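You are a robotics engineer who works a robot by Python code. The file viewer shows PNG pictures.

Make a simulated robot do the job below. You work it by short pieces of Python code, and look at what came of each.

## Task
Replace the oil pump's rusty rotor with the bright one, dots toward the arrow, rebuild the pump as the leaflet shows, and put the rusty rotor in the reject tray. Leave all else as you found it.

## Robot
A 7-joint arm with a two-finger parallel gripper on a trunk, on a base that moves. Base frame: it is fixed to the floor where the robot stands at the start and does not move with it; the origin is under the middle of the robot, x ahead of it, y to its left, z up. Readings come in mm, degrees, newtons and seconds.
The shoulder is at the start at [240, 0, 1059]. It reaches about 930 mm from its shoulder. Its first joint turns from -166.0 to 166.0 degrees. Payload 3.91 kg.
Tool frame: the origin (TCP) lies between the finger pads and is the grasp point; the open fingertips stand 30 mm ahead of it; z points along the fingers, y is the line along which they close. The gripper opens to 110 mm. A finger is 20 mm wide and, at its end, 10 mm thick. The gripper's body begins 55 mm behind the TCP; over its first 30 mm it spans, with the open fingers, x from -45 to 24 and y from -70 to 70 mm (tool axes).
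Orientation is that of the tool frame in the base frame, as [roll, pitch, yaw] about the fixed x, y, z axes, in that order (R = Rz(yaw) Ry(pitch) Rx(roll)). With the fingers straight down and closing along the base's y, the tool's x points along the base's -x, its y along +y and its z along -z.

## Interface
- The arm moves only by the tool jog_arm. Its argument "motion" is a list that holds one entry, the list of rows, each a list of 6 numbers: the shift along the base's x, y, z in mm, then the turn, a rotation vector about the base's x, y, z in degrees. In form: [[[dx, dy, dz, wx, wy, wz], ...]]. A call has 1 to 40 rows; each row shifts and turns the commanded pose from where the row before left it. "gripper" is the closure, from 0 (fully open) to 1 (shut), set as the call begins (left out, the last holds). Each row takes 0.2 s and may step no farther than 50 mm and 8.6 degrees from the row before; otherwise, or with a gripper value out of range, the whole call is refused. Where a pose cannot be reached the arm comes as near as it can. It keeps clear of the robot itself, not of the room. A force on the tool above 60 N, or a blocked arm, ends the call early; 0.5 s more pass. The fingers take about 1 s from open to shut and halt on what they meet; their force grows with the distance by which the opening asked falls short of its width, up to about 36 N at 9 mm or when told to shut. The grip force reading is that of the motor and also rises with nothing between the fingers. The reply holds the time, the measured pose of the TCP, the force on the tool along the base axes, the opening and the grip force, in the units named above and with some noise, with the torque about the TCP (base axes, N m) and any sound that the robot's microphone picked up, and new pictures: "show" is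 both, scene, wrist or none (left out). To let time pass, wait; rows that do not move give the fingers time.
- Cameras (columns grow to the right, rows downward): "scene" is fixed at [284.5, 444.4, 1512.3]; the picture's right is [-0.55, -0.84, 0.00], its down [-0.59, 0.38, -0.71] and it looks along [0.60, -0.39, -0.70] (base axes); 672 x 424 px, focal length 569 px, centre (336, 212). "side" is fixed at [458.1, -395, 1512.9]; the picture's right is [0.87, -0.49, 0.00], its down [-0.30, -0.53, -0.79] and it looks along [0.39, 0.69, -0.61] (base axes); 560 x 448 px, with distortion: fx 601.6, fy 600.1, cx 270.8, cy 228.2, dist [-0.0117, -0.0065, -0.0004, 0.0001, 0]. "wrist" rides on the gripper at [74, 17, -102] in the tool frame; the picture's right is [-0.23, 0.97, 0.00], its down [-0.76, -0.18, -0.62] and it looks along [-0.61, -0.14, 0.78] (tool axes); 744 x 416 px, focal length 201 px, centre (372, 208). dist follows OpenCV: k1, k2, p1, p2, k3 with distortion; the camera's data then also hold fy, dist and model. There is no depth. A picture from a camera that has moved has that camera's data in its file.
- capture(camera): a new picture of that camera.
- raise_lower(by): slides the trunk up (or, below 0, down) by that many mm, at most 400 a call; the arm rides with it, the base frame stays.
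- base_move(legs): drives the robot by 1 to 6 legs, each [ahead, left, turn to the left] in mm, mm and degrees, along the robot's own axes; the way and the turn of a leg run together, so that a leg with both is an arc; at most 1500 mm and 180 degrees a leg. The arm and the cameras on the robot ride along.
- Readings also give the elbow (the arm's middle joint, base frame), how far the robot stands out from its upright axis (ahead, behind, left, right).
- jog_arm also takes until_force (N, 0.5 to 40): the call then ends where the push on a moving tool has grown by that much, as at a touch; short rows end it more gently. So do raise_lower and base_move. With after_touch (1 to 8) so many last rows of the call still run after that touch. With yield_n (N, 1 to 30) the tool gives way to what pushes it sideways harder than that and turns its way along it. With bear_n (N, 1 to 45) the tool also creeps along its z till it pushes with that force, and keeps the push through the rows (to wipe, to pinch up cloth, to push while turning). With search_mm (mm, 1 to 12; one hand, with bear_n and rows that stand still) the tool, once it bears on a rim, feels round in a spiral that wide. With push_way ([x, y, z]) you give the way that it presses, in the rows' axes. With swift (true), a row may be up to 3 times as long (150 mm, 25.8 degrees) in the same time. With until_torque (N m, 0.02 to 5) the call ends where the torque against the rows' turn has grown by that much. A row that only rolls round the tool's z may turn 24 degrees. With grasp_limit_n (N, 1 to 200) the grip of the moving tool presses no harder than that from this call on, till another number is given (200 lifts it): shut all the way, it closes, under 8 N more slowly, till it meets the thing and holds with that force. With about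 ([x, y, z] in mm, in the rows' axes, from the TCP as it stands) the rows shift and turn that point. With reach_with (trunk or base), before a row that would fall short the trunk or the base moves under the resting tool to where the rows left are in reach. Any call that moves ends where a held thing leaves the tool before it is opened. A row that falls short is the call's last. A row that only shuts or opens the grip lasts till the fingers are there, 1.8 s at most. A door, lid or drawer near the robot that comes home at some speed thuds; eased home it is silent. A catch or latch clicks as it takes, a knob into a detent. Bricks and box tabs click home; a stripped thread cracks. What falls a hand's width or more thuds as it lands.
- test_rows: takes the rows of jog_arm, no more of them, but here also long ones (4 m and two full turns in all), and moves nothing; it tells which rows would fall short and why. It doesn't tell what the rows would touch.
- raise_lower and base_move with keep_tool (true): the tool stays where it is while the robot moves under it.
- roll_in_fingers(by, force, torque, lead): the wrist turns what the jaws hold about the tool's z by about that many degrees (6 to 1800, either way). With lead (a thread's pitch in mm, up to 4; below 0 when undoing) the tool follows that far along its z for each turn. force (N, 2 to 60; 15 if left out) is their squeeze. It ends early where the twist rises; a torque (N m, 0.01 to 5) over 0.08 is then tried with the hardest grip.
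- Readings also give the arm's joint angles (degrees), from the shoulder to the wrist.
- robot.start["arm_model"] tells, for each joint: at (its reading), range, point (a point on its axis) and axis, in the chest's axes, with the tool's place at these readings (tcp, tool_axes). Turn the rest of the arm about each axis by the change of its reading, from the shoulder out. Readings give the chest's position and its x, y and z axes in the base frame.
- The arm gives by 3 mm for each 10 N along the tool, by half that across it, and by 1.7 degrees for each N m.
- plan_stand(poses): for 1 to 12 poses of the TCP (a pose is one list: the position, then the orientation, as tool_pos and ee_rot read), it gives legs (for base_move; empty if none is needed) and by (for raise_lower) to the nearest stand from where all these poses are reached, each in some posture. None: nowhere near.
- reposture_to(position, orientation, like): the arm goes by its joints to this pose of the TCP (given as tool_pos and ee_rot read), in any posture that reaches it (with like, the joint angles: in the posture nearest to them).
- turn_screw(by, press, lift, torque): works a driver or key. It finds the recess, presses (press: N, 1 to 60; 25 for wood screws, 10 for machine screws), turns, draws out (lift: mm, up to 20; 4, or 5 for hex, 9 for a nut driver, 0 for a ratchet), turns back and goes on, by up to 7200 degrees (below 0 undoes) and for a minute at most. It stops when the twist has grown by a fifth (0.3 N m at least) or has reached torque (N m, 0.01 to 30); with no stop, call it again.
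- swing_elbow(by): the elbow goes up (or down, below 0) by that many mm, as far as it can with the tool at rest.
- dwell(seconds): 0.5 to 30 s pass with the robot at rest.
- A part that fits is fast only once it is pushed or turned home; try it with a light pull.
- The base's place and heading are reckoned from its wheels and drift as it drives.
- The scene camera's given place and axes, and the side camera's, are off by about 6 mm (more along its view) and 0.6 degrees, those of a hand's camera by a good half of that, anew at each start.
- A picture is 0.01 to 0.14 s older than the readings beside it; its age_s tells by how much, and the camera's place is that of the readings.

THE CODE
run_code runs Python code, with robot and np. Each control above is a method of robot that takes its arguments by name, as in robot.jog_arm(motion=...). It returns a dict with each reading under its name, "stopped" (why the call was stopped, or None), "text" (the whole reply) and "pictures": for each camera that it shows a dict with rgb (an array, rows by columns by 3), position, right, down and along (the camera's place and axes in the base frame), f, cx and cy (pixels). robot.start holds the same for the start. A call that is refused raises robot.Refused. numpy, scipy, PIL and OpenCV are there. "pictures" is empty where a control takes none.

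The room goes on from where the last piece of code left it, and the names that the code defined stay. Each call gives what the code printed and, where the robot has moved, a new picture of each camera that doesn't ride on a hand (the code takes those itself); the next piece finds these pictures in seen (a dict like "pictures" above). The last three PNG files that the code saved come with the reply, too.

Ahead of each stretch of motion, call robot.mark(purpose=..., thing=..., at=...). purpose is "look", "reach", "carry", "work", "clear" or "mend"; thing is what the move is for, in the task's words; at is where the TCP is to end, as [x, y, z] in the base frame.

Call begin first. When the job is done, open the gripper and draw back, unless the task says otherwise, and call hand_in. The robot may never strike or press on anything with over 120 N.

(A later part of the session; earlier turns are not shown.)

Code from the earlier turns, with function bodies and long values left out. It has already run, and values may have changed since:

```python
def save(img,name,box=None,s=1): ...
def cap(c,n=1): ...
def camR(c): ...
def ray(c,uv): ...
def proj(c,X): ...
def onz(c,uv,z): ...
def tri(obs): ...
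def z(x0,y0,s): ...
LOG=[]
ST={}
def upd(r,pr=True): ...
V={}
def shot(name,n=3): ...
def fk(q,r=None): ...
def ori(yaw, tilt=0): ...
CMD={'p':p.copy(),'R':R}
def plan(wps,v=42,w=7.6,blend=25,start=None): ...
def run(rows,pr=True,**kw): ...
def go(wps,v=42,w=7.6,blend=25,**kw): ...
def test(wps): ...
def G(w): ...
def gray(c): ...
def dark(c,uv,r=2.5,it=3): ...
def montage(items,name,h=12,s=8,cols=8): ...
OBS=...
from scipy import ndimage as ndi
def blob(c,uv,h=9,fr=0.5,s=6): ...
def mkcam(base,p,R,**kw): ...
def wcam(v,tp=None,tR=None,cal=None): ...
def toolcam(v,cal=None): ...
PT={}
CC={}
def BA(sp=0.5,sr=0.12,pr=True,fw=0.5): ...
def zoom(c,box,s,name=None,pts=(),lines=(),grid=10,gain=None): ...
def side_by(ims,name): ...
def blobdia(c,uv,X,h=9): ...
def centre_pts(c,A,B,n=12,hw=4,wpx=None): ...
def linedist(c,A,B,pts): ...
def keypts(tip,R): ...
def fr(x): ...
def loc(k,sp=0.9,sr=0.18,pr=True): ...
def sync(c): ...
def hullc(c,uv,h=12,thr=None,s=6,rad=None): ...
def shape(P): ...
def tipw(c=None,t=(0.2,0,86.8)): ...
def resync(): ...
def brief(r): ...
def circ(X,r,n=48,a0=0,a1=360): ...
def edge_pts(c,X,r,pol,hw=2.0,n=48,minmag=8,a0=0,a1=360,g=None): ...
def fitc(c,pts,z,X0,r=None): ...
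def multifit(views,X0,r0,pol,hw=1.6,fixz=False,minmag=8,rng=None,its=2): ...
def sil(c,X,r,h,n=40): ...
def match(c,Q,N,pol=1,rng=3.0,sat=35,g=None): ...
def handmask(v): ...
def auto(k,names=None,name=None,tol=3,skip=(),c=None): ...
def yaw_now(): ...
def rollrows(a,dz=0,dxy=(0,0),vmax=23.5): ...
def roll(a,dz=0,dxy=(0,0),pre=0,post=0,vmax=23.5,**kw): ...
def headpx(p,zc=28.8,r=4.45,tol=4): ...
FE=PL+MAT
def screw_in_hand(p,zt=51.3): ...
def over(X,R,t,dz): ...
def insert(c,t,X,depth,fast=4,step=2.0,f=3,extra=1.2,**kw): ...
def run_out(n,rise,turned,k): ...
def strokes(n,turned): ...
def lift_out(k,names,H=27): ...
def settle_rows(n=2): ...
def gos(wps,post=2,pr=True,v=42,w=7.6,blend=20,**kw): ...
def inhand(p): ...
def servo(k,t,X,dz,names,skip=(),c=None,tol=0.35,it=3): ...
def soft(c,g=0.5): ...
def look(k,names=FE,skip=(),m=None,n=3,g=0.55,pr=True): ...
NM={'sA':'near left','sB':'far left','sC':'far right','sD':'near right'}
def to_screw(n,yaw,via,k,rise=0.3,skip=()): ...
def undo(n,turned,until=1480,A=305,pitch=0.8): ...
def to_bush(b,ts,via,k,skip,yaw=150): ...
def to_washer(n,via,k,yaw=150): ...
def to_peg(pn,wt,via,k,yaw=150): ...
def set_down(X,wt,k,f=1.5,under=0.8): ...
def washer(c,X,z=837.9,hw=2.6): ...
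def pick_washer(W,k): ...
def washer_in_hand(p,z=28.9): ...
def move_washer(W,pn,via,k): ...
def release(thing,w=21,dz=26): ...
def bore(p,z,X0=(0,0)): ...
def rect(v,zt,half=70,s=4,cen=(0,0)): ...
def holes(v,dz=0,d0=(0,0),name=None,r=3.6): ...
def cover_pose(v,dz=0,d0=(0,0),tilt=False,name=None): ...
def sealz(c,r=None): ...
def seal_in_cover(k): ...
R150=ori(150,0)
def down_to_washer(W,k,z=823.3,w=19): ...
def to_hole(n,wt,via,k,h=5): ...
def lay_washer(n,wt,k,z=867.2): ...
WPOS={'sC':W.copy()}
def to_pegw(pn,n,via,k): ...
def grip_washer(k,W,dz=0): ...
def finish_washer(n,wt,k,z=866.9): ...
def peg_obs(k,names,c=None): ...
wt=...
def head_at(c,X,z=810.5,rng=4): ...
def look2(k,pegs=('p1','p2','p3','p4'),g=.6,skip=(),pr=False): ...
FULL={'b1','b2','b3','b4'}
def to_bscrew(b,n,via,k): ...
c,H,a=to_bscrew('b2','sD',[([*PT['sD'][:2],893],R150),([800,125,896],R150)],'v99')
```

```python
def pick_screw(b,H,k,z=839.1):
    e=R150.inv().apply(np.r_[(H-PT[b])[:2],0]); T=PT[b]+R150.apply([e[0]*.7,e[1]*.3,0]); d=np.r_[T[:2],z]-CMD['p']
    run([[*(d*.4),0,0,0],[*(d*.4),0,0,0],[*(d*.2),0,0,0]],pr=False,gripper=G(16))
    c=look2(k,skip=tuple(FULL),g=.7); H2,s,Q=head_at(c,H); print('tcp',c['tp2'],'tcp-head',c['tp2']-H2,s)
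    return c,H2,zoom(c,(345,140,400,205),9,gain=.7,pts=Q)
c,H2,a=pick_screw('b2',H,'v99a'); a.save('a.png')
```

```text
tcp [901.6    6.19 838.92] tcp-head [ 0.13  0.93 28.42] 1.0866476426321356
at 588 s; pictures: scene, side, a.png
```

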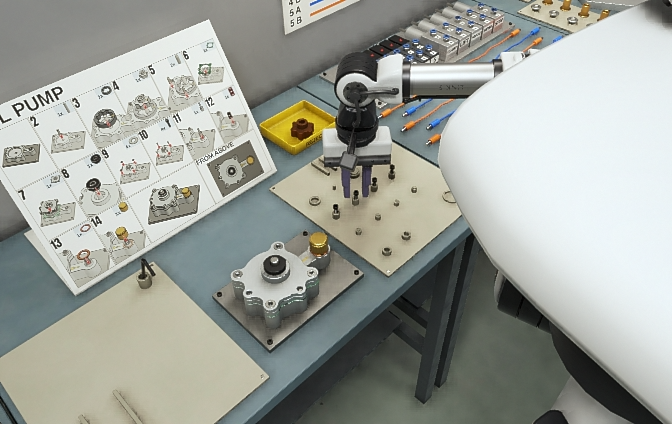

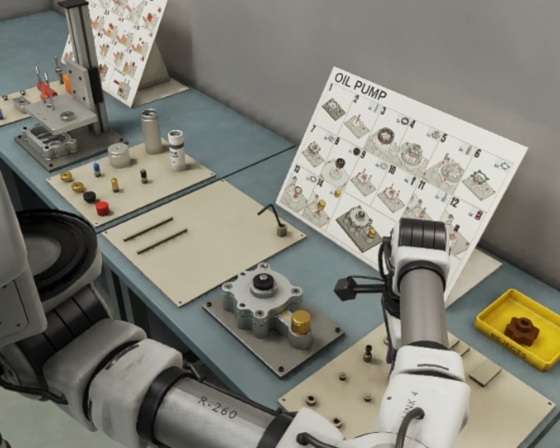

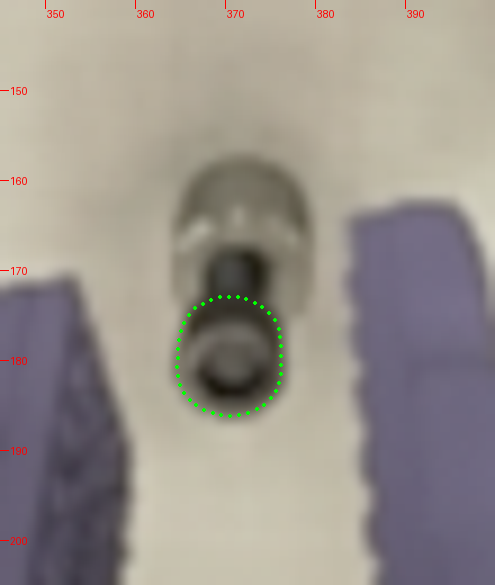

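```python
YAW={'sA':251,'sB':241,'sC':232,'sD':240}
def grip_screw(k):
    r=run([[0]*6],gripper=1.0,grasp_limit_n=25,pr=False); brief(r)
    if r['gripper_width']>9.6: r=run([[0]*6]*2,pr=False); brief(r)
    p=shot(k); print('head px',headpx(p),'ztop',inhand(p)); return 7.4<r['gripper_width']<9.6
def to_thread(b,n,via,k,zt=51.2,h=5):
    R=ori(YAW[n],0); X=np.r_[WPOS[n][:2]*.5+PT[n][:2]*.5,837.9]
    robot.mark(purpose='carry',thing='cover screw '+NM[n],at=[*PT[n][:2],873])
    p0=CMD['p'].copy()
    go([(p0+[0,0,24],R150)]+via+[(over(X,R,[0,0,zt],h+22),ori(YAW[n]-4,0)),(over(X,R,[0,0,zt],h),R)],blend=12,v=42,pr=False); brief(ST['r'])
    FULL.discard(b)
    c=look2(k,skip=tuple(FULL),g=.65,pr=True); ts,s=screw_in_hand(V[k],zt); W,s2,Q=washer(c,WPOS[n])
    print('tip in hand',ts,s,'tip-hole',tipw(c,ts)-np.r_[PT[n][:2],837.9],'washer-hole',W-PT[n],s2,'J7',ST['q'][6])
    return c,ts,W,zoom(c,(345,140,400,205),10,gain=.7,pts=list(Q)+[proj(toolcam(V[k]),ts)[0]])
if grip_screw('v99b'):
    c,ts,W,a=to_thread('b2','sD',[([880,40,905],ori(165,0)),([800,140,917],ori(222,0))],'v100'); a.save('a.png')
```

```text
588.9 [901.1, 6.1, 837.4] [-179.8, 0.1, 149.7] F [-0.19, 0.08, 0.0] T [0.02, 0.02, 0.04] w 8.4 None []
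head px (array([-1.1,  0.4]), np.float64(1.0046327785018416)) ztop 25.247114945392102
592.1 [771.6, 177.5, 893.4] [179.7, -0.4, -119.7] F [0.8, -0.6, 0.0] T [0.02, -0.01, 0.02] w 8.4 None []
loc v100 [-0.35  0.55  0.2   0.11  0.12 -0.08] sd [0.3  0.29 0.28] true-cmd [ 0.85  0.02 -0.5 ] [-0.09  0.58  0.22] {'plNR': [-0.0, -0.0], 'plFR': [-0.2, 0.1], 'plNL': [0.0, 0.0], 'b2': [0.3, -0.0], 'p1': [0.1, 0.3], 'p2': [-0.2, -0.2]}
tip in hand [ 2.18  0.77 51.2 ] 1.2588133140836542 tip-hole [-1.93 -1.91  4.52] washer-hole [-0.4   0.02 -2.59] 0.9760048967101933 J7 -151.3
at 592 s; pictures: scene, side, a.png
```

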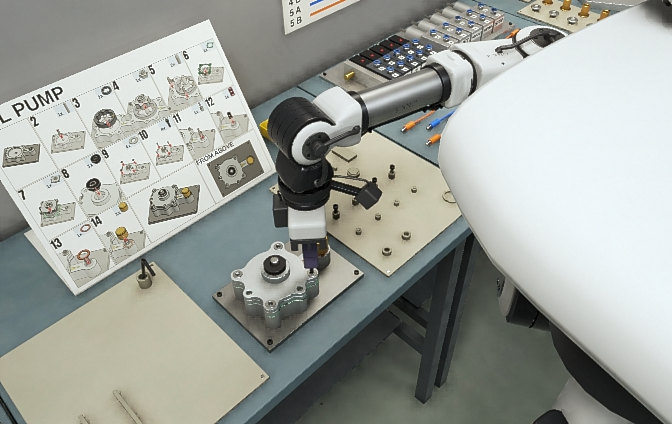

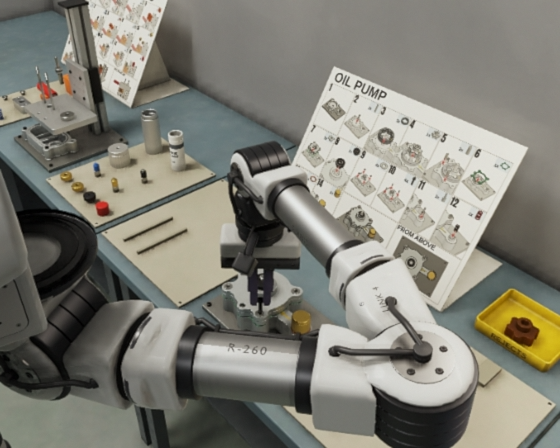

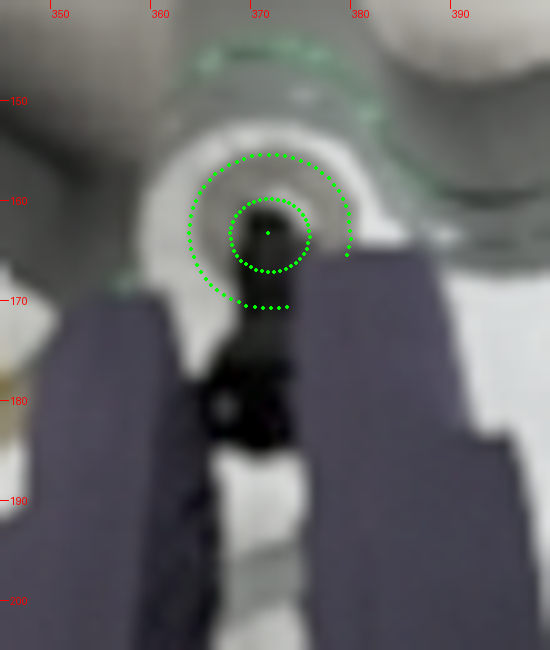

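```python
c=CC['v100']; tc=toolcam(V['v100'])
L=lambda t:[proj(tc,circ(np.array(t,float),2.5))]
a=zoom(V['v99b'],(358,152,386,192),18,gain=.5,lines=L([0,0,51.2]))
b=zoom(V['v100'],(358,152,386,192),18,gain=.5,lines=L([0,0,51.2])+[proj(c,circ(np.r_[PT['sD'][:2],837.9],3.3))])
side_by([a,b],'a.png')
def roomcam(n,k=6):
    s=cap('scene' if n=='S' else 'side',k); S=dict(CC[n]); S['rgb']=s['rgb']; return S
S=roomcam('S'); D=roomcam('D'); ims=[]
for C in (S,D):
    P=[tipw(c,[0,0,z]) for z in (26,31,51.2)]; uv=proj(C,P[2])[0]; box=(int(uv[0])-16,int(uv[1])-24,int(uv[0])+16,int(uv[1])+12)
    ims.append(zoom(C,box,18,gain=.7,pts=proj(C,P+[np.r_[PT['sD'][:2],837.9]])))
side_by(ims,'b.png')
```

```text
at 592 s; pictures: a.png, b.png
```

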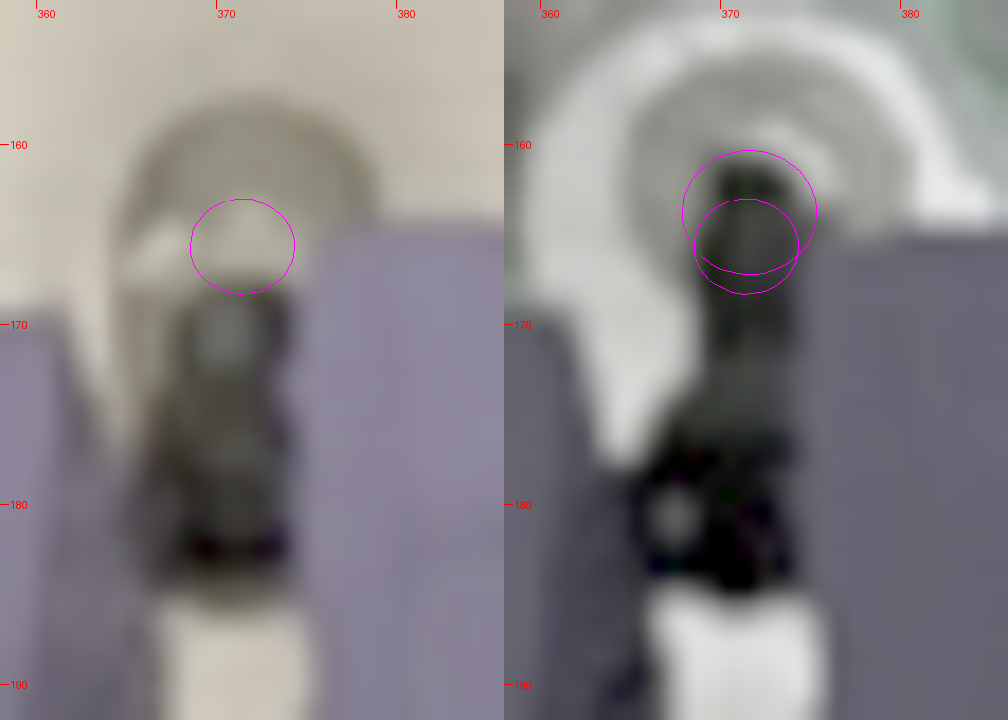

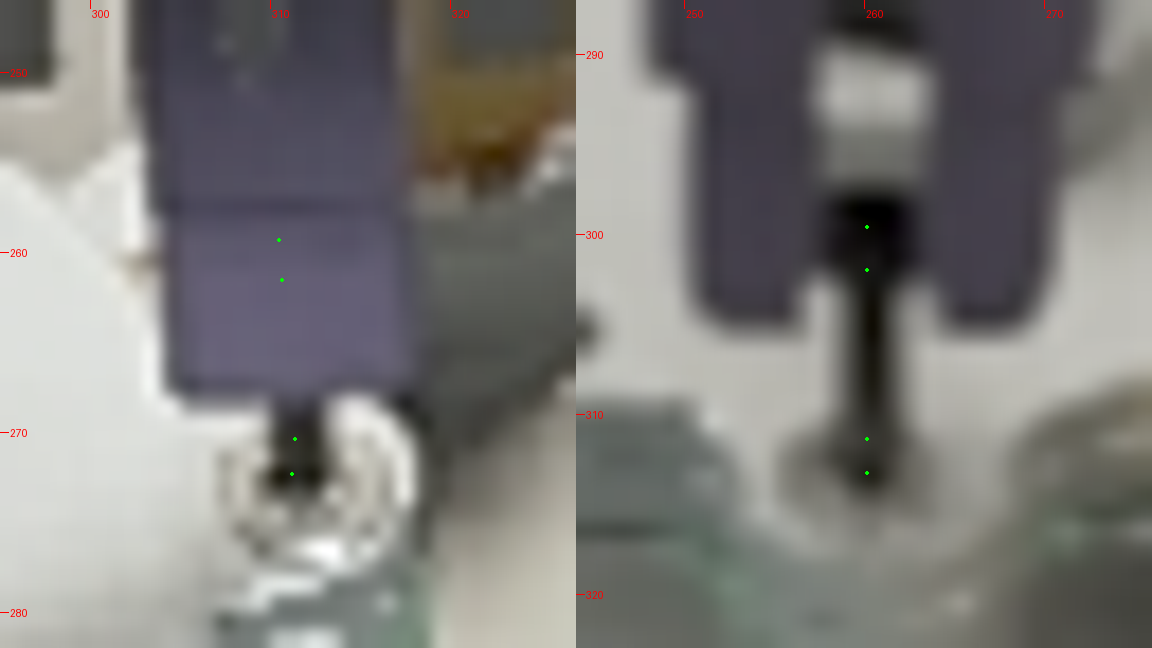

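```python
def drop_in(n,ts,k,bias=0.4):
    X=np.r_[WPOS[n][:2]*bias+PT[n][:2]*(1-bias),837.9]; d=X-tipw(None,ts); H=-d[2]; print('d',d)
    e=(PT[n]-X)[:2]
    rows=[[d[0],d[1],-1.5,0,0,0],[0,0,-(H-1.5)/2,0,0,0],[0,0,-(H-1.5)/2,0,0,0],[0,0,-1.5,0,0,0],[0,0,-1.5,0,0,0],[e[0],e[1],-2,0,0,0]]+[[0,0,-2,0,0,0]]*8
    r=run(rows,until_force=3,pr=False); brief(r)
    c=look2(k,skip=tuple(FULL),g=0); CMD['p'][2]=c['tp2'][2]; CMD['p'][:2]+=.6*(c['tp2'][:2]-CMD['p'][:2])
    W,s2,Q=washer(c,WPOS[n]); print('tcp',c['tp2'],'tcp-hole',c['tp2'][:2]-PT[n][:2],'washer-hole',W-PT[n],s2,'head',headpx(V[k]),inhand(V[k]))
    return c,zoom(c,(345,145,400,205),10,gain=.7,pts=Q)
c,a=drop_in('sD',np.array([0.3,0.3,51.2]),'v100a'); a.save('a.png')
```

```text
d [ 0.29  0.22 -4.68]
595.3 [771.7, 178.4, 872.9] [179.6, -0.2, -120.0] F [-0.2, 1.5, 0.6] T [0.05, 0.03, -0.02] w 8.4 stopped in row 13: the force on the tool changed by as much as was asked; the commanded pose now lies on the row's line, as far along as the tool got []
tcp [771.46 179.17 872.26] tcp-hole [0.55 0.81] washer-hole [ 0.06 -2.97 -2.59] 0.6171741527133929 head (array([-0.35,  1.2 ]), np.float64(0.6634532480699389)) 25.10331835602222
at 595 s; pictures: scene, side, a.png
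```

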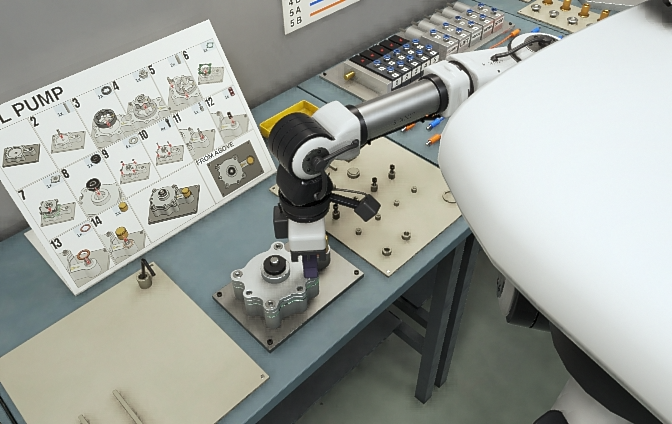

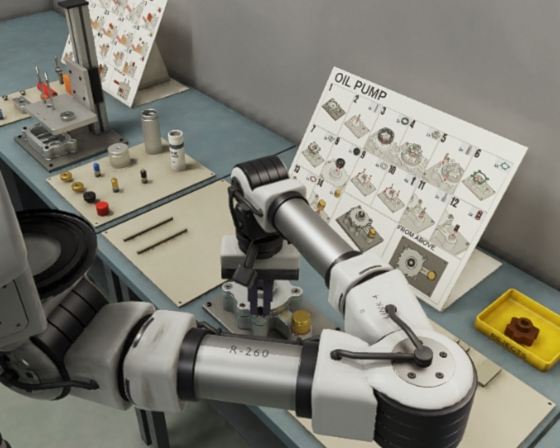

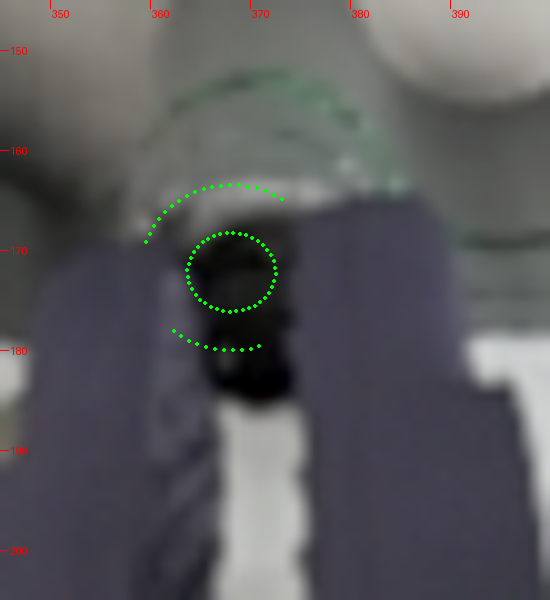

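```python
def head_z(c,n):
    best=None; M=handmask(c)
    for z in np.arange(839,846,.15):
        Q,N=sil(c,np.r_[PT[n][:2],z],4.45,5); m=~M[Q[:,1].astype(int),Q[:,0].astype(int)]
        b,s=match(c,Q[m],N[m],rng=.6,sat=25); s-=0.25*abs(b[1])
        if best is None or s>best[0]: best=(s,z,b,Q+b)
    return best
robot.mark(purpose='work',thing='run in cover screw '+NM['sD'],at=[*PT['sD'][:2],869.2])
e=PT['sD'][:2]-CMD['p'][:2]
r=roll(-304,dxy=e,bear_n=3); brief(r); print(ST['q'][6])
c=look2('v101',skip=tuple(FULL),g=0); print(c['tp2'],headpx(V['v101']),inhand(V['v101']))
zoom(c,(345,145,400,205),10,'a.png',gain=.7)
```

```text
598.9 [770.9, 179.1, 870.8] [179.8, 0.3, -64.1] F [-2.2, 2.2, 4.7] T [0.09, 0.05, -0.01] w 8.4 None []
151.2
[770.86 178.84 870.75] (array([-0.7 ,  0.95]), np.float64(0.9457543936126441)) 25.391099847464908
at 599 s; pictures: scene, side, a.png
```

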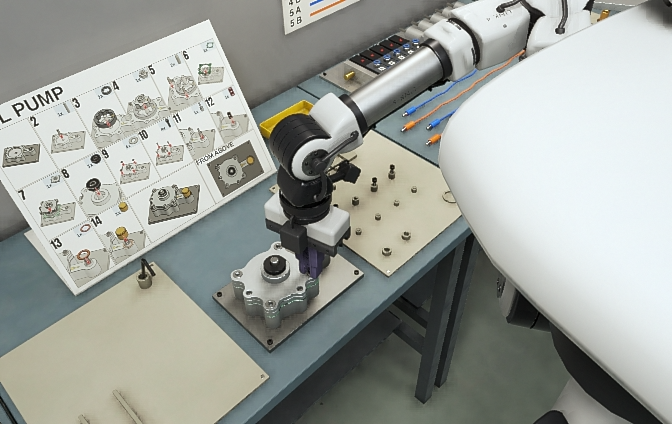

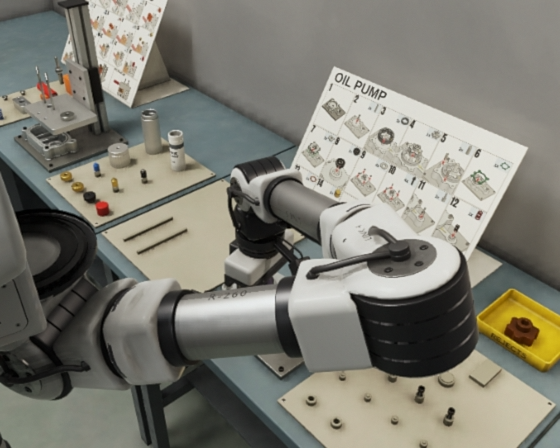

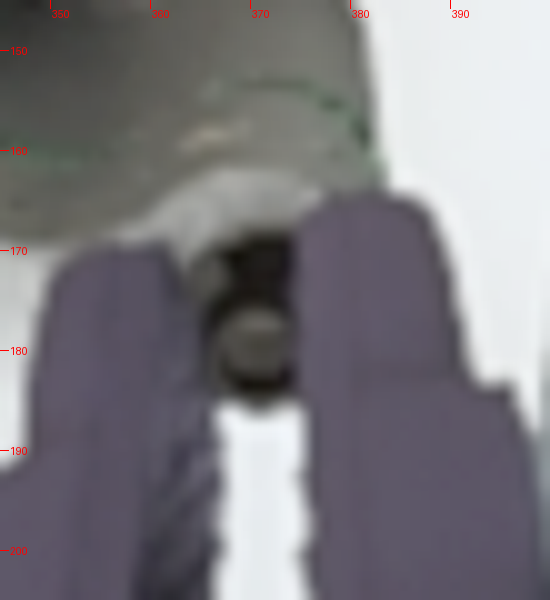

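```python
def back(n,k,zt,A=304,dz=0,dxy=(0,0)):
    r=roll(A,dz=dz,dxy=dxy,pre=1,gripper=G(15)); brief(r)
    c=look2(k,skip=tuple(FULL),g=0); s,z,b,Q=head_z(c,n); print('tcp',c['tp2'],'off',c['tp2'][:2]-PT[n][:2],'head z',round(z,2),b,round(s,2),'px',headpx(V[k],zc=c['tp2'][2]-z)[0],'J7',ST['q'][6])
    return c,z,zoom(c,(345,145,400,205),8,gain=.7,pts=Q)
c,z,a=back('sD','v102',871,dz=1.0); a.save('a.png')
```

```text
603.2 [771.8, 177.0, 871.2] [179.7, 0.1, -119.6] F [0.7, -0.4, -0.7] T [0.02, -0.01, 0.02] w 14.7 None []
tcp [771.42 177.8  871.73] off [ 0.5  -0.57] head z 845.3 [-0. -0.] 0.85 px [0.85 0.5 ] J7 -151.4
at 603 s; pictures: scene, side, a.png
```

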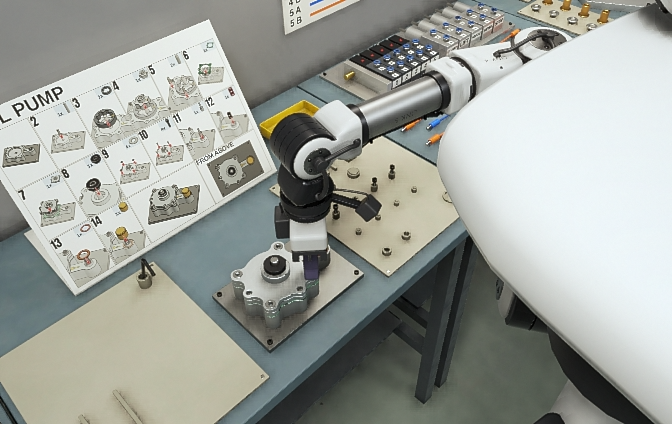

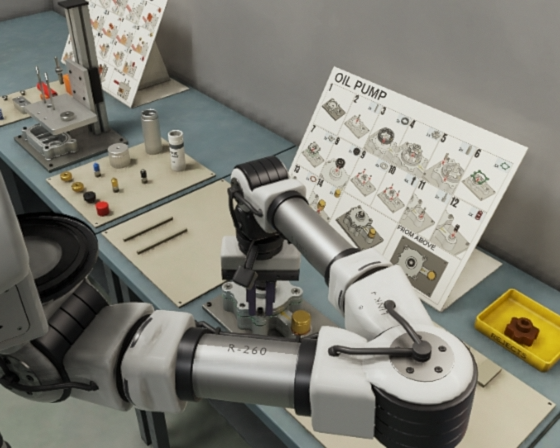

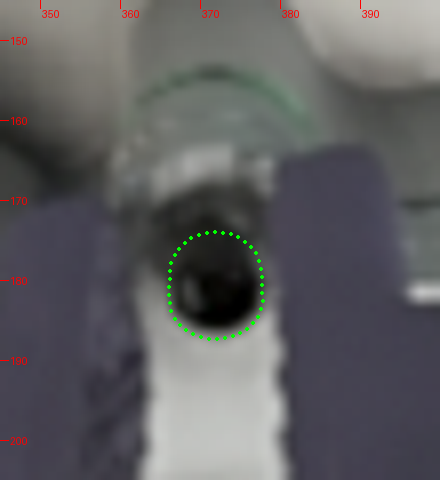

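```python
def head_z(c,n):
    best=None; g=gray(c)
    for z in np.arange(838,847,.1):
        Q,N=sil(c,np.r_[PT[n][:2],z],4.3,5); m=N[:,1]>0.6
        f=lambda o: ndi.map_coordinates(g,[(Q[m]+o*N[m])[:,1]-.5,(Q[m]+o*N[m])[:,0]-.5],order=1)
        s=(f(.7)-f(-.7)).mean()
        if best is None or s>best[0]: best=(s,z,np.zeros(2),Q)
    return best
for k in CC:
    if k[0]=='v' and 'tp2' in CC[k]:
        t=CC[k]['tp2']
        for n in NM:
            if np.hypot(*(t[:2]-PT[n][:2]))<3 and t[2]<879 and (int(k[1:].rstrip('abc'))<50 or int(k[1:].rstrip('abc'))>99):
                s,z,_,Q=head_z(CC[k],n); print(k,n,t.round(1),V[k]['w'],round(z,1),round(s))
```

```text
v25 sB [829.3 271.9 868.1] 17.4 841.0 95
v26 sB [829.2 272.5 871.8] 16.5 844.0 74
v33 sA [753.5 257.1 877.4] 17.7 841.0 86
v35 sA [756.6 256.6 869.7] 17.7 841.9 56
v36 sA [754.8 256.9 868.7] 17.7 841.3 64
v42 sD [770.3 179.3 875.8] 16.5 841.1 73
v42a sD [771.1 178.8 869. ] 16.5 842.5 51
v45 sC [845.4 194.5 877.3] 17.4 841.7 87
v45a sC [844.6 192.8 868.9] 17.4 841.7 96
v49 sC [845.7 191.6 872.5] 20.4 846.9 0
v100a sD [771.5 179.2 872.3] 8.4 845.7 55
v101 sD [770.9 178.8 870.8] 8.4 844.2 89
v102 sD [771.4 177.8 871.7] 14.7 844.7 82
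at 603 s; pictures: none, as the robot has not moved
```

```python
def stroke(n,k,A=304,tq=0.09):
    r=roll(-A,dz=-0.8*A/360-0.2,pre=1,gripper=1.0,grasp_limit_n=25,until_torque=tq); brief(r)
    c=look2(k,skip=tuple(FULL),g=0); s,z,b,Q=head_z(c,n); print('   tcp',c['tp2'],'head z',round(z,2),round(s),'J7',ST['q'][6])
    return r,c,z
def back(n,k,c,z,A=None):
    A=ST['q'][6]+151.5
    want=max(z+28.0,869.3); dz=np.clip(want-c['tp2'][2],-1.5,1.5)*.7
    r=roll(A,dz=dz,dxy=(PT[n][:2]-c['tp2'][:2])*.4,pre=1,gripper=G(15)); brief(r)
    c=look2(k,skip=tuple(FULL),g=0); s,z,b,Q=head_z(c,n); print('   tcp',c['tp2'],'off',c['tp2'][:2]-PT[n][:2],'head z',round(z,2),round(s),'J7',ST['q'][6])
    return c,z
r,c,z=stroke('sD','v103')
if not r['stopped']:
    c,z=back('sD','v104',c,z)
    r,c,z=stroke('sD','v105')
```

```text
607.2 [771.7, 177.9, 871.0] [179.7, 0.5, -64.2] F [-0.3, -0.3, 4.3] T [0.03, -0.02, 0.0] w 8.5 None []
   tcp [771.5  177.93 870.53] head z 843.5 87 J7 151.4
611.1 [771.7, 178.4, 871.6] [179.6, -0.3, -120.8] F [1.1, 0.8, -0.3] T [0.02, 0.03, -0.04] w 14.4 None []
   tcp [772.16 178.28 871.56] off [ 1.25 -0.08] head z 843.8 76 J7 -150.3
615.4 [771.3, 178.4, 869.8] [179.5, 0.6, -65.4] F [-2.8, 2.0, -0.3] T [0.03, 0.04, 0.0] w 8.4 None []
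   tcp [771.37 178.59 870.33] head z 842.7 84 J7 152.3
at 615 s; pictures: scene, side
```

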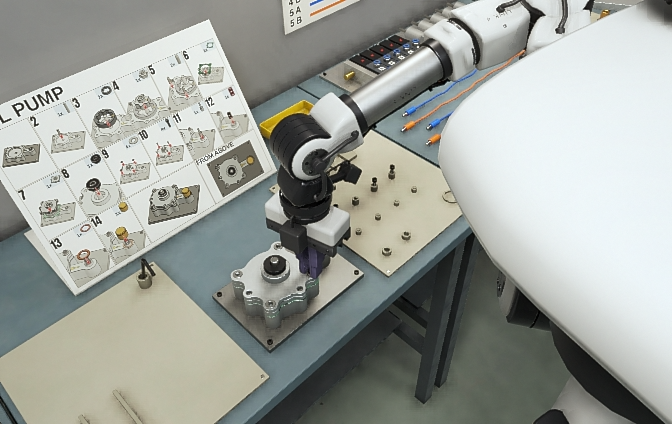

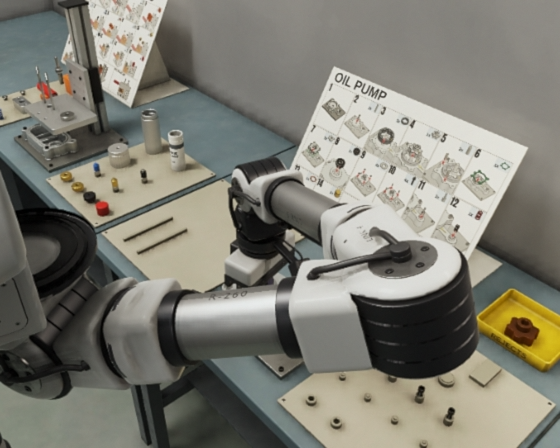

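```python
for i in range(3):
    c,z=back('sD','v106'+'abc'[i],c,z)
    r,c,z=stroke('sD','v107'+'abc'[i])
    if r['stopped'] or abs(r['torque'][2])>0.08: break
zoom(c,(345,145,400,205),10,'a.png',gain=.7)
```

```text
619.3 [770.3, 176.4, 868.8] [179.6, 0.0, -121.0] F [-0.1, 0.2, -0.4] T [0.0, 0.02, 0.02] w 15.5 None []
   tcp [771.51 177.06 869.59] off [ 0.59 -1.3 ] head z 842.7 76 J7 -150.2
623.5 [771.1, 177.4, 870.1] [179.7, 0.2, -65.4] F [-1.1, 0.9, -0.1] T [0.01, -0.02, -0.02] w 8.4 None []
   tcp [771.47 177.75 869.13] head z 842.1 78 J7 152.8
628.1 [771.8, 178.0, 869.8] [179.8, 0.0, -121.2] F [-0.1, 0.7, 0.3] T [-0.01, -0.04, -0.03] w 14.2 None []
   tcp [771.3  178.57 870.34] off [0.38 0.21] head z 842.1 72 J7 -149.6
632.3 [771.9, 178.2, 869.3] [-179.6, 0.4, 32.1] F [0.6, -1.0, -0.7] T [0.01, 0.06, -0.02] w 8.4 stopped in row 11: the torque grew by the amount asked; the commanded pose is now the measured one []
   tcp [771.46 178.86 869.36] head z 840.5 51 J7 55.6
at 632 s; pictures: scene, side, a.png
```

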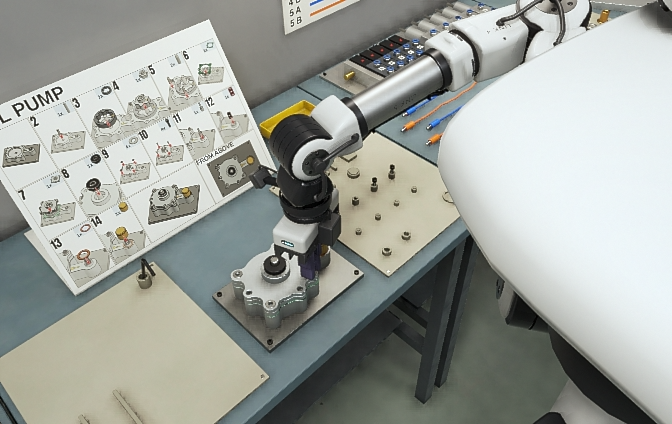

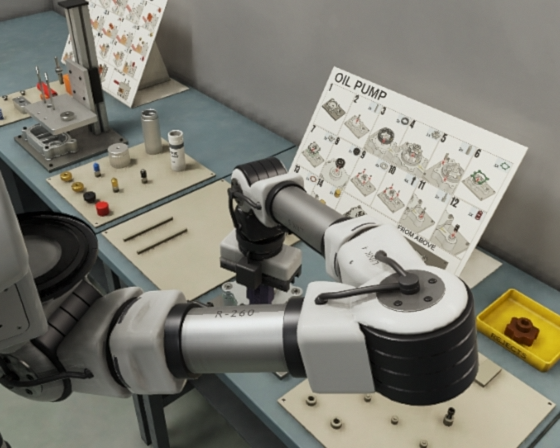

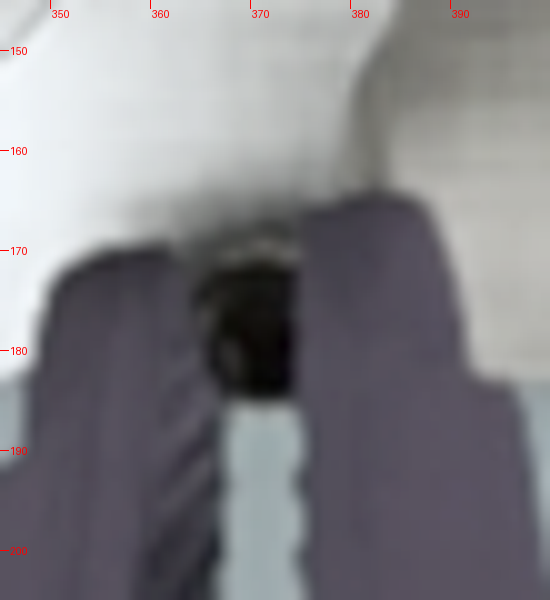

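```python
CMD['p']=c['tp2'].copy(); CMD['R']=ST['R']
def leave_screw(n):
    robot.mark(purpose='clear',thing='cover screw '+NM[n],at=[*PT[n][:2],895])
    run([[0]*6],gripper=G(18),pr=False)
leave_screw('sD'); print(ST['w'])
c,H,a=to_bscrew('b4','sB',[([*PT['sD'][:2],895],ori(36,0)),([810,100,900],ori(75,0)),([900,-55,890],ori(143,0))],'v108')
c,H2,b=pick_screw('b4',H,'v108a'); side_by([a,b],'a.png')
```

```text
18.3
loc v108 [-1.05  0.53  0.26 -0.07  0.06  0.01] sd [0.22 0.22 0.37] true-cmd [0.03 0.12 1.36] [0.2  0.13 0.11] {'b2': [-0.1, 0.0], 'p3': [0.2, -0.4], 'p4': [-0.1, 0.4]}
head-bush [ 1.27 -0.12 12.39] 1.1610515508107797 tcp-head [-1.24  0.23 38.86]
tcp [921.45 -90.92 838.65] tcp-head [-1.18  0.87 28.15] 1.0627156378359792
at 638 s; pictures: scene, side, a.png
```

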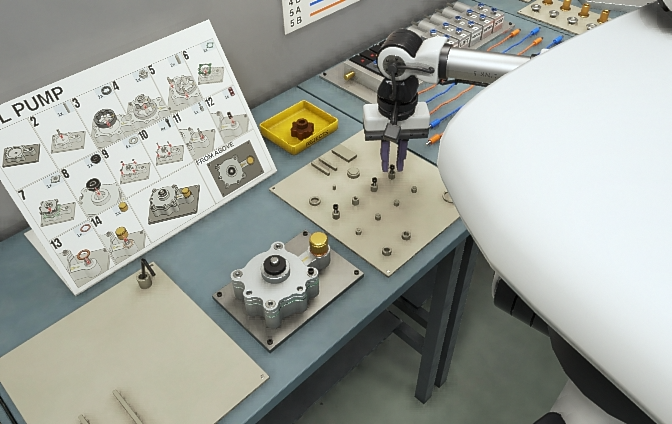

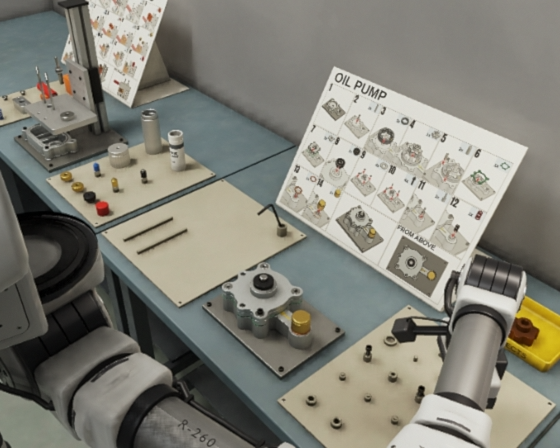

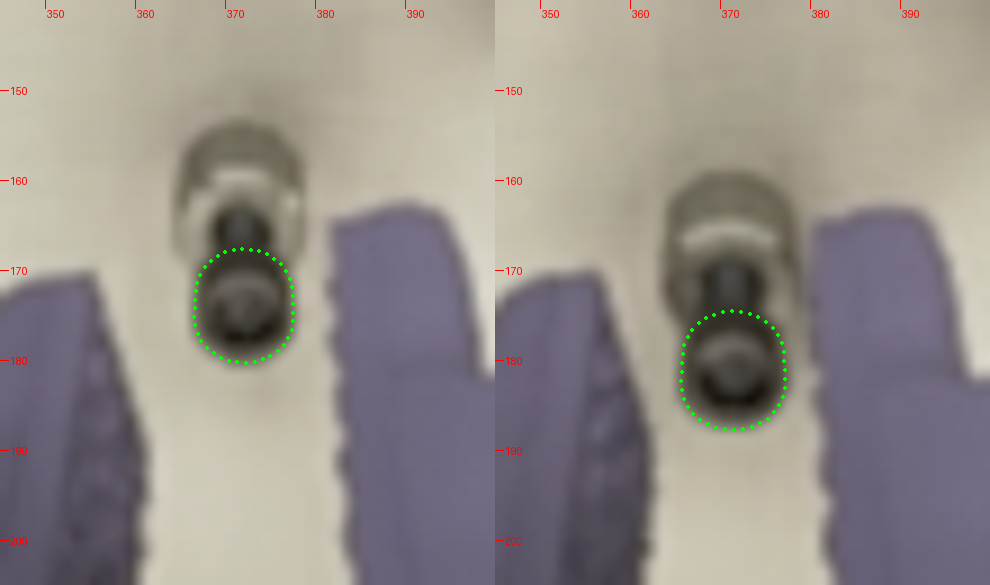

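```python
def shank_rooms(c,n,name='b.png',zs=(44,49)):
    ims=[]; res=[]
    for nm in 'SD':
        C=roomcam(nm); g=gray(C)
        offs=[]
        for z in np.linspace(*zs,6):
            P=tipw(c,[0,0,z]); uv=proj(C,P)[0]; ax=proj(C,tipw(c,[0,0,z+5]))[0]-uv; ax/=np.linalg.norm(ax); nn=np.array([ax[1],-ax[0]])
            s=np.linspace(-4,4,81); pr=ndi.map_coordinates(g,[uv[1]+s*nn[1]-.5,uv[0]+s*nn[0]-.5],order=1)
            w=np.clip(pr.min()+.5*(min(pr[:15].max(),pr[-15:].max())-pr.min())-pr,0,None); offs.append((w*s).sum()/max(w.sum(),1e-6))
        J=np.array([(proj(C,tipw(c,np.array([0,0,47.])+e))[0]-proj(C,tipw(c,[0,0,47.]))[0])@nn for e in np.eye(3)[:2]])
        print(nm,'px off',np.round(offs,2),'px per mm tool x,y',J); res.append((np.median(offs),J))
        P=[tipw(c,[0,0,z]) for z in (26,31,51.2)]; uv=proj(C,P[2])[0]; box=(int(uv[0])-16,int(uv[1])-24,int(uv[0])+16,int(uv[1])+12)
        ims.append(zoom(C,box,14,gain=.7,pts=proj(C,P+[np.r_[PT[n][:2],837.9]])))
    tc=toolcam(c); ims.append(zoom(c,(358,152,386,192),13,gain=.5,lines=[proj(tc,circ(np.array([0,0,51.2]),2.5)),proj(c,circ(np.r_[PT[n][:2],837.9],3.3))]))
    side_by(ims,name); return res
if grip_screw('v108b'):
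    c,ts,W,a=to_thread('b4','sB',[([905,-20,895],ori(162,0)),([858,180,917],ori(225,0))],'v109',zt=50.2,h=8); shank_rooms(c,'sB')
```

```text
639.5 [922.5, -91.6, 838.4] [179.9, -0.3, 150.1] F [0.05, -0.09, 0.02] T [0.03, 0.02, 0.03] w 8.8 None []
head px (array([-0.6 ,  1.25]), np.float64(0.9493145484133643)) ztop 24.744770333676477
642.9 [827.9, 270.6, 896.7] [179.7, 0.0, -118.7] F [0.4, -0.2, 0.0] T [0.03, -0.03, 0.0] w 8.8 None []
loc v109 [ 1.17 -0.21  0.06 -0.04 -0.09 -0.  ] sd [0.42 0.39 0.37] true-cmd [-0.46 -1.59  0.66] [0.11 0.17 0.3 ] {'plFR': [-0.0, 0.0], 'plNL': [-0.0, 0.0]}
tip in hand [ 0.5   0.16 50.2 ] 1.0764091727989074 tip-hole [-0.61 -2.02  8.66] washer-hole [ 0.83 -0.14 -2.56] 0.8478269229581952 J7 -151.7
S px off [-2.91  0.23 -0.88 -0.62 -0.38 -0.25] px per mm tool x,y [ 0.67 -0.13]
D px off [0.54 0.44 0.31 0.3  0.32 0.33] px per mm tool x,y [ 0.   -0.59]
at 643 s; pictures: scene, side, b.png
```

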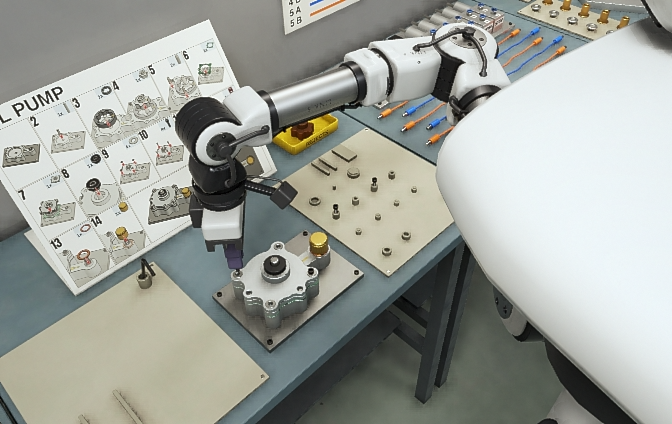

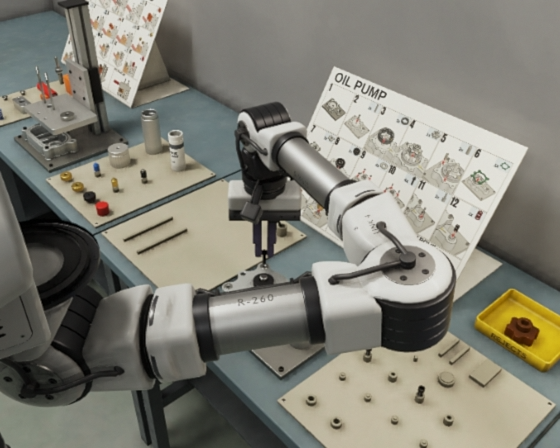

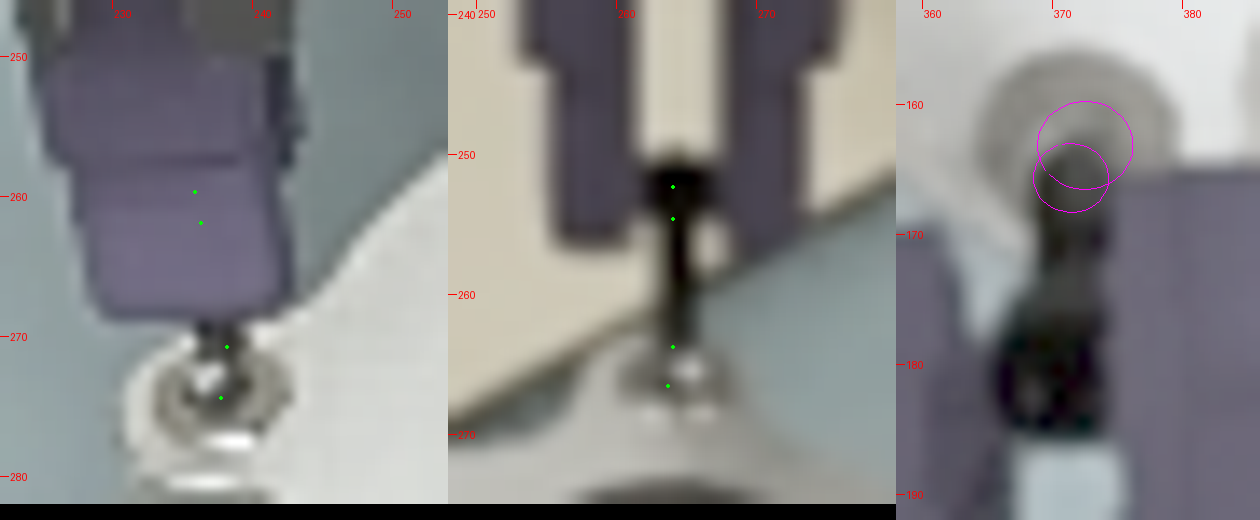

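```python
def drop_in(n,ts,k,bias=0.45,depth=17.0):
    X=np.r_[WPOS[n][:2]*bias+PT[n][:2]*(1-bias),837.9]; d=X-tipw(None,ts); H=-d[2]; print('d',d)
    e=(PT[n]-X)[:2]
    rows=[[d[0],d[1],-H/4,0,0,0]]+[[0,0,-H/4,0,0,0]]*3+[[0,0,-1.5,0,0,0],[0,0,-1.5,0,0,0],[e[0],e[1],-2,0,0,0]]+[[0,0,-2,0,0,0]]*8
    r=run(rows,until_force=3,pr=False); brief(r)
    c=look2(k,skip=tuple(FULL),g=0); CMD['p'][2]=c['tp2'][2]; CMD['p'][:2]+=.6*(c['tp2'][:2]-CMD['p'][:2])
    s,z,b,Q=head_z(c,n); print('tcp',c['tp2'],'tcp-hole',c['tp2'][:2]-PT[n][:2],'head z',z,inhand(V[k]))
    return c,zoom(c,(345,145,400,205),10,gain=.7,pts=Q)
c,a=drop_in('sB',np.array([0.1,0.1,50.6]),'v109a'); a.save('a.png')
```

```text
d [ 0.5   1.03 -8.03]
646.4 [830.0, 272.3, 872.1] [179.6, 0.1, -118.8] F [-0.5, 0.8, -0.6] T [0.06, 0.04, 0.01] w 8.8 stopped in row 15: the force on the tool changed by as much as was asked; the commanded pose now lies on the row's line, as far along as the tool got []
tcp [829.49 271.89 871.94] tcp-hole [ 0.34 -0.25] head z 845.2000000000016 24.959750295899614
at 646 s; pictures: scene, side, a.png
```

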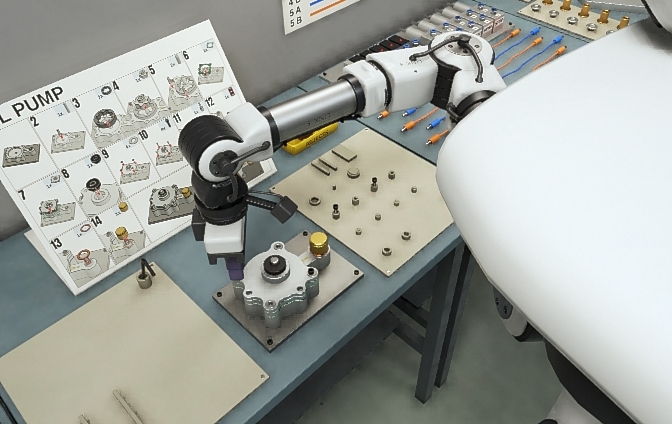

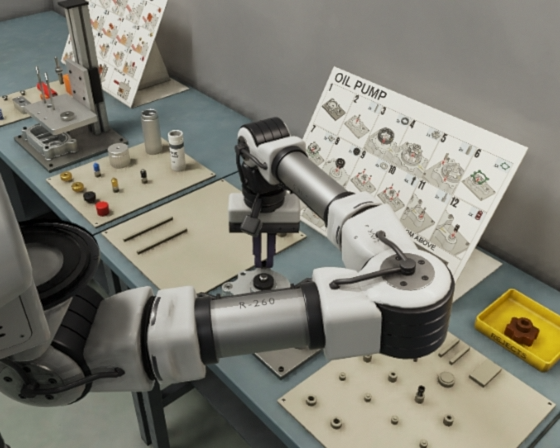

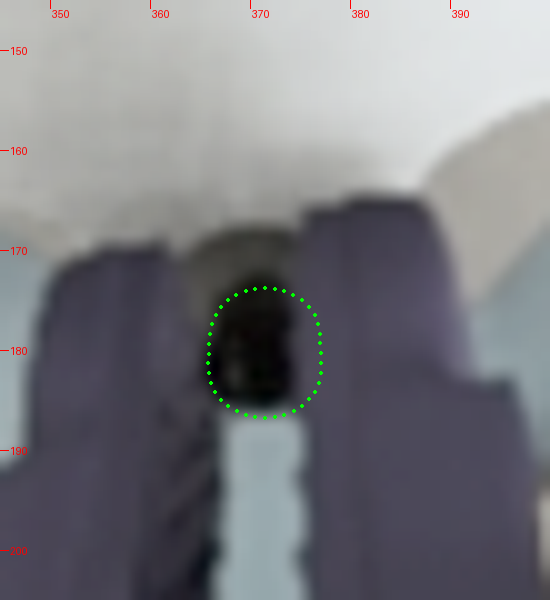

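```python
def run_in(n,k,maxs=6):
    robot.mark(purpose='work',thing='run in cover screw '+NM[n],at=[*PT[n][:2],869.2])
    e=(PT[n][:2]-CMD['p'][:2])*.7; A=min(304,152-ST['q'][6])
    r=roll(-A,dxy=e,bear_n=3); brief(r); T=A
    c=look2(k+'0',skip=tuple(FULL),g=0); s,z,b,Q=head_z(c,n); print('   tcp',c['tp2'],'head z',round(z,2),round(s))
    if r['stopped'] or abs(r['gripper_width']-8.5)>1.2 or abs(r['torque'][2])>.1: return r,c,T
    c['tp2']=c['tp2']-[0,0,.15*r['contact_force'][2]]
    for i in range(1,maxs):
        z=844.9-0.8*T/360
        c,z2=back(n,k+'b%d'%i,c,z)
        if np.abs(c['tp2'][:2]-PT[n][:2]).max()>2.2: print('off centre'); return r,c,T
        q0=ST['q'][6]; r,c,z2=stroke(n,k+'s%d'%i,A=min(304,152.5-q0)); T+=ST['q'][6]-q0; print('   turned',round(T))
        if r['stopped'] or abs(r['torque'][2])>0.08 or abs(r['gripper_width']-8.5)>1.2: break
    return r,c,T
r,c,T=run_in('sB','w110')
zoom(c,(345,145,400,205),10,'a.png',gain=.7)
```

```text
650.1 [829.2, 271.4, 870.1] [-179.8, 0.4, -62.4] F [-3.0, 1.9, 2.1] T [-0.01, 0.12, 0.01] w 8.8 None []
   tcp [829.2 271.4 870.1] head z 842.6 34
654.0 [831.1, 270.4, 870.8] [180.0, 0.3, -122.5] F [-0.1, 0.7, -0.4] T [0.0, 0.04, 0.0] w 14.6 None []
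   tcp [830.59 271.46 870.82] off [ 1.44 -0.69] head z 843.7 76 J7 -147.7
658.0 [829.1, 272.3, 870.0] [-179.9, 0.6, -63.3] F [-1.8, 1.2, 0.0] T [0.02, 0.06, -0.03] w 8.7 None []
   tcp [829.1 272.3 870. ] head z 842.5 68 J7 150.1
   turned 601
661.7 [830.1, 271.1, 871.0] [179.7, 0.2, -121.4] F [0.2, -0.8, -0.2] T [0.03, 0.02, 0.01] w 14.5 None []
   tcp [830.51 271.13 871.36] off [ 1.35 -1.02] head z 843.5 67 J7 -148.8
665.7 [828.6, 270.8, 871.0] [-179.8, 0.4, -63.0] F [-2.7, 0.4, 2.6] T [0.01, 0.04, -0.03] w 8.1 None []
   tcp [828.6 270.8 871. ] head z 840.7 76 J7 150.1
   turned 900
669.6 [830.9, 270.9, 869.8] [-180.0, 0.1, -121.3] F [-0.1, 0.2, 0.7] T [0.0, 0.0, 0.01] w 15.5 None []
   tcp [830.38 271.17 869.31] off [ 1.23 -0.98] head z 843.4 55 J7 -149.0
673.4 [829.0, 271.5, 869.6] [-179.7, 0.0, -62.7] F [0.0, -0.7, -0.5] T [-0.03, 0.01, 0.0] w 8.5 None []
   tcp [829.  271.5 869.6] head z 841.1 87 J7 150.2
   turned 1199
677.2 [830.2, 271.9, 868.6] [179.8, 0.3, -121.0] F [-0.3, -0.5, -0.2] T [0.01, -0.02, 0.0] w 14.7 None []
   tcp [829.8  271.96 868.56] off [ 0.65 -0.19] head z 843.9 57 J7 -149.0
680.2 [829.5, 270.8, 867.5] [-179.8, -0.1, 101.5] F [1.2, 0.7, -0.4] T [-0.01, -0.04, -0.01] w 8.4 stopped in row 8: the torque grew by the amount asked; the commanded pose is now the measured one []
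   tcp [829.37 270.95 868.44] head z 841.3 73 J7 -11.9
   turned 1336
at 680 s; pictures: scene, side, a.png
```

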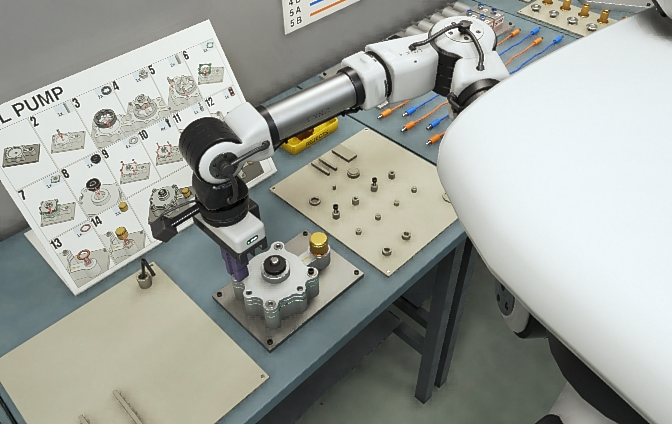

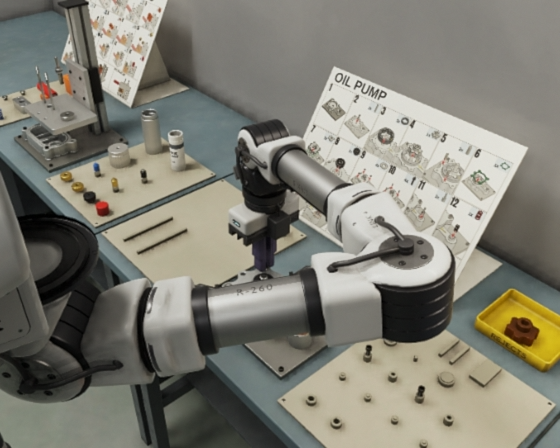

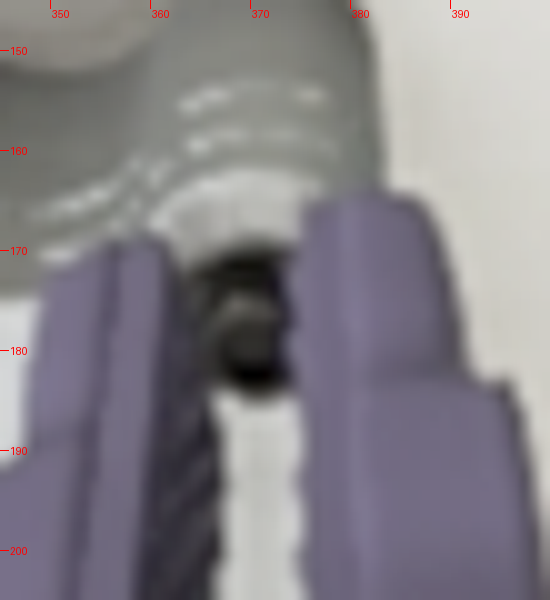

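```python
CMD['p']=c['tp2'].copy(); CMD['R']=ST['R']
leave_screw('sB'); print(ST['w'])
c,H,a=to_bscrew('b1','sC',[([*PT['sB'][:2],896],ori(104,0)),([860,180,898],ori(128,0))],'v111')
H[:2]+=R150.apply([0.4,0,0])[:2]
c,H2,b=pick_screw('b1',H,'v111a',z=839.4); side_by([a,b],'a.png')
```

```text
18.4
loc v111 [ 0.19  0.47 -0.29 -0.29 -0.1  -0.04] sd [0.2  0.19 0.29] true-cmd [-1.55  0.85  0.31] [-0.01 -0.03 -0.04] {'plFR': [-0.1, -0.1], 'd1': [-0.1, 0.2], 'd2': [0.1, -0.2], 'p1': [0.1, -0.1], 'p2': [0.2, 0.1], 'p3': [0.1, -0.3], 'p4': [-0.4, 0.6]}
head-bush [ 1.09 -0.12 12.41] 1.1444822447073328 tcp-head [-2.64  0.97 37.81]
tcp [891.9   55.83 839.93] tcp-head [-0.54  0.72 29.43] 1.0405626349485142
at 684 s; pictures: scene, side, a.png
```

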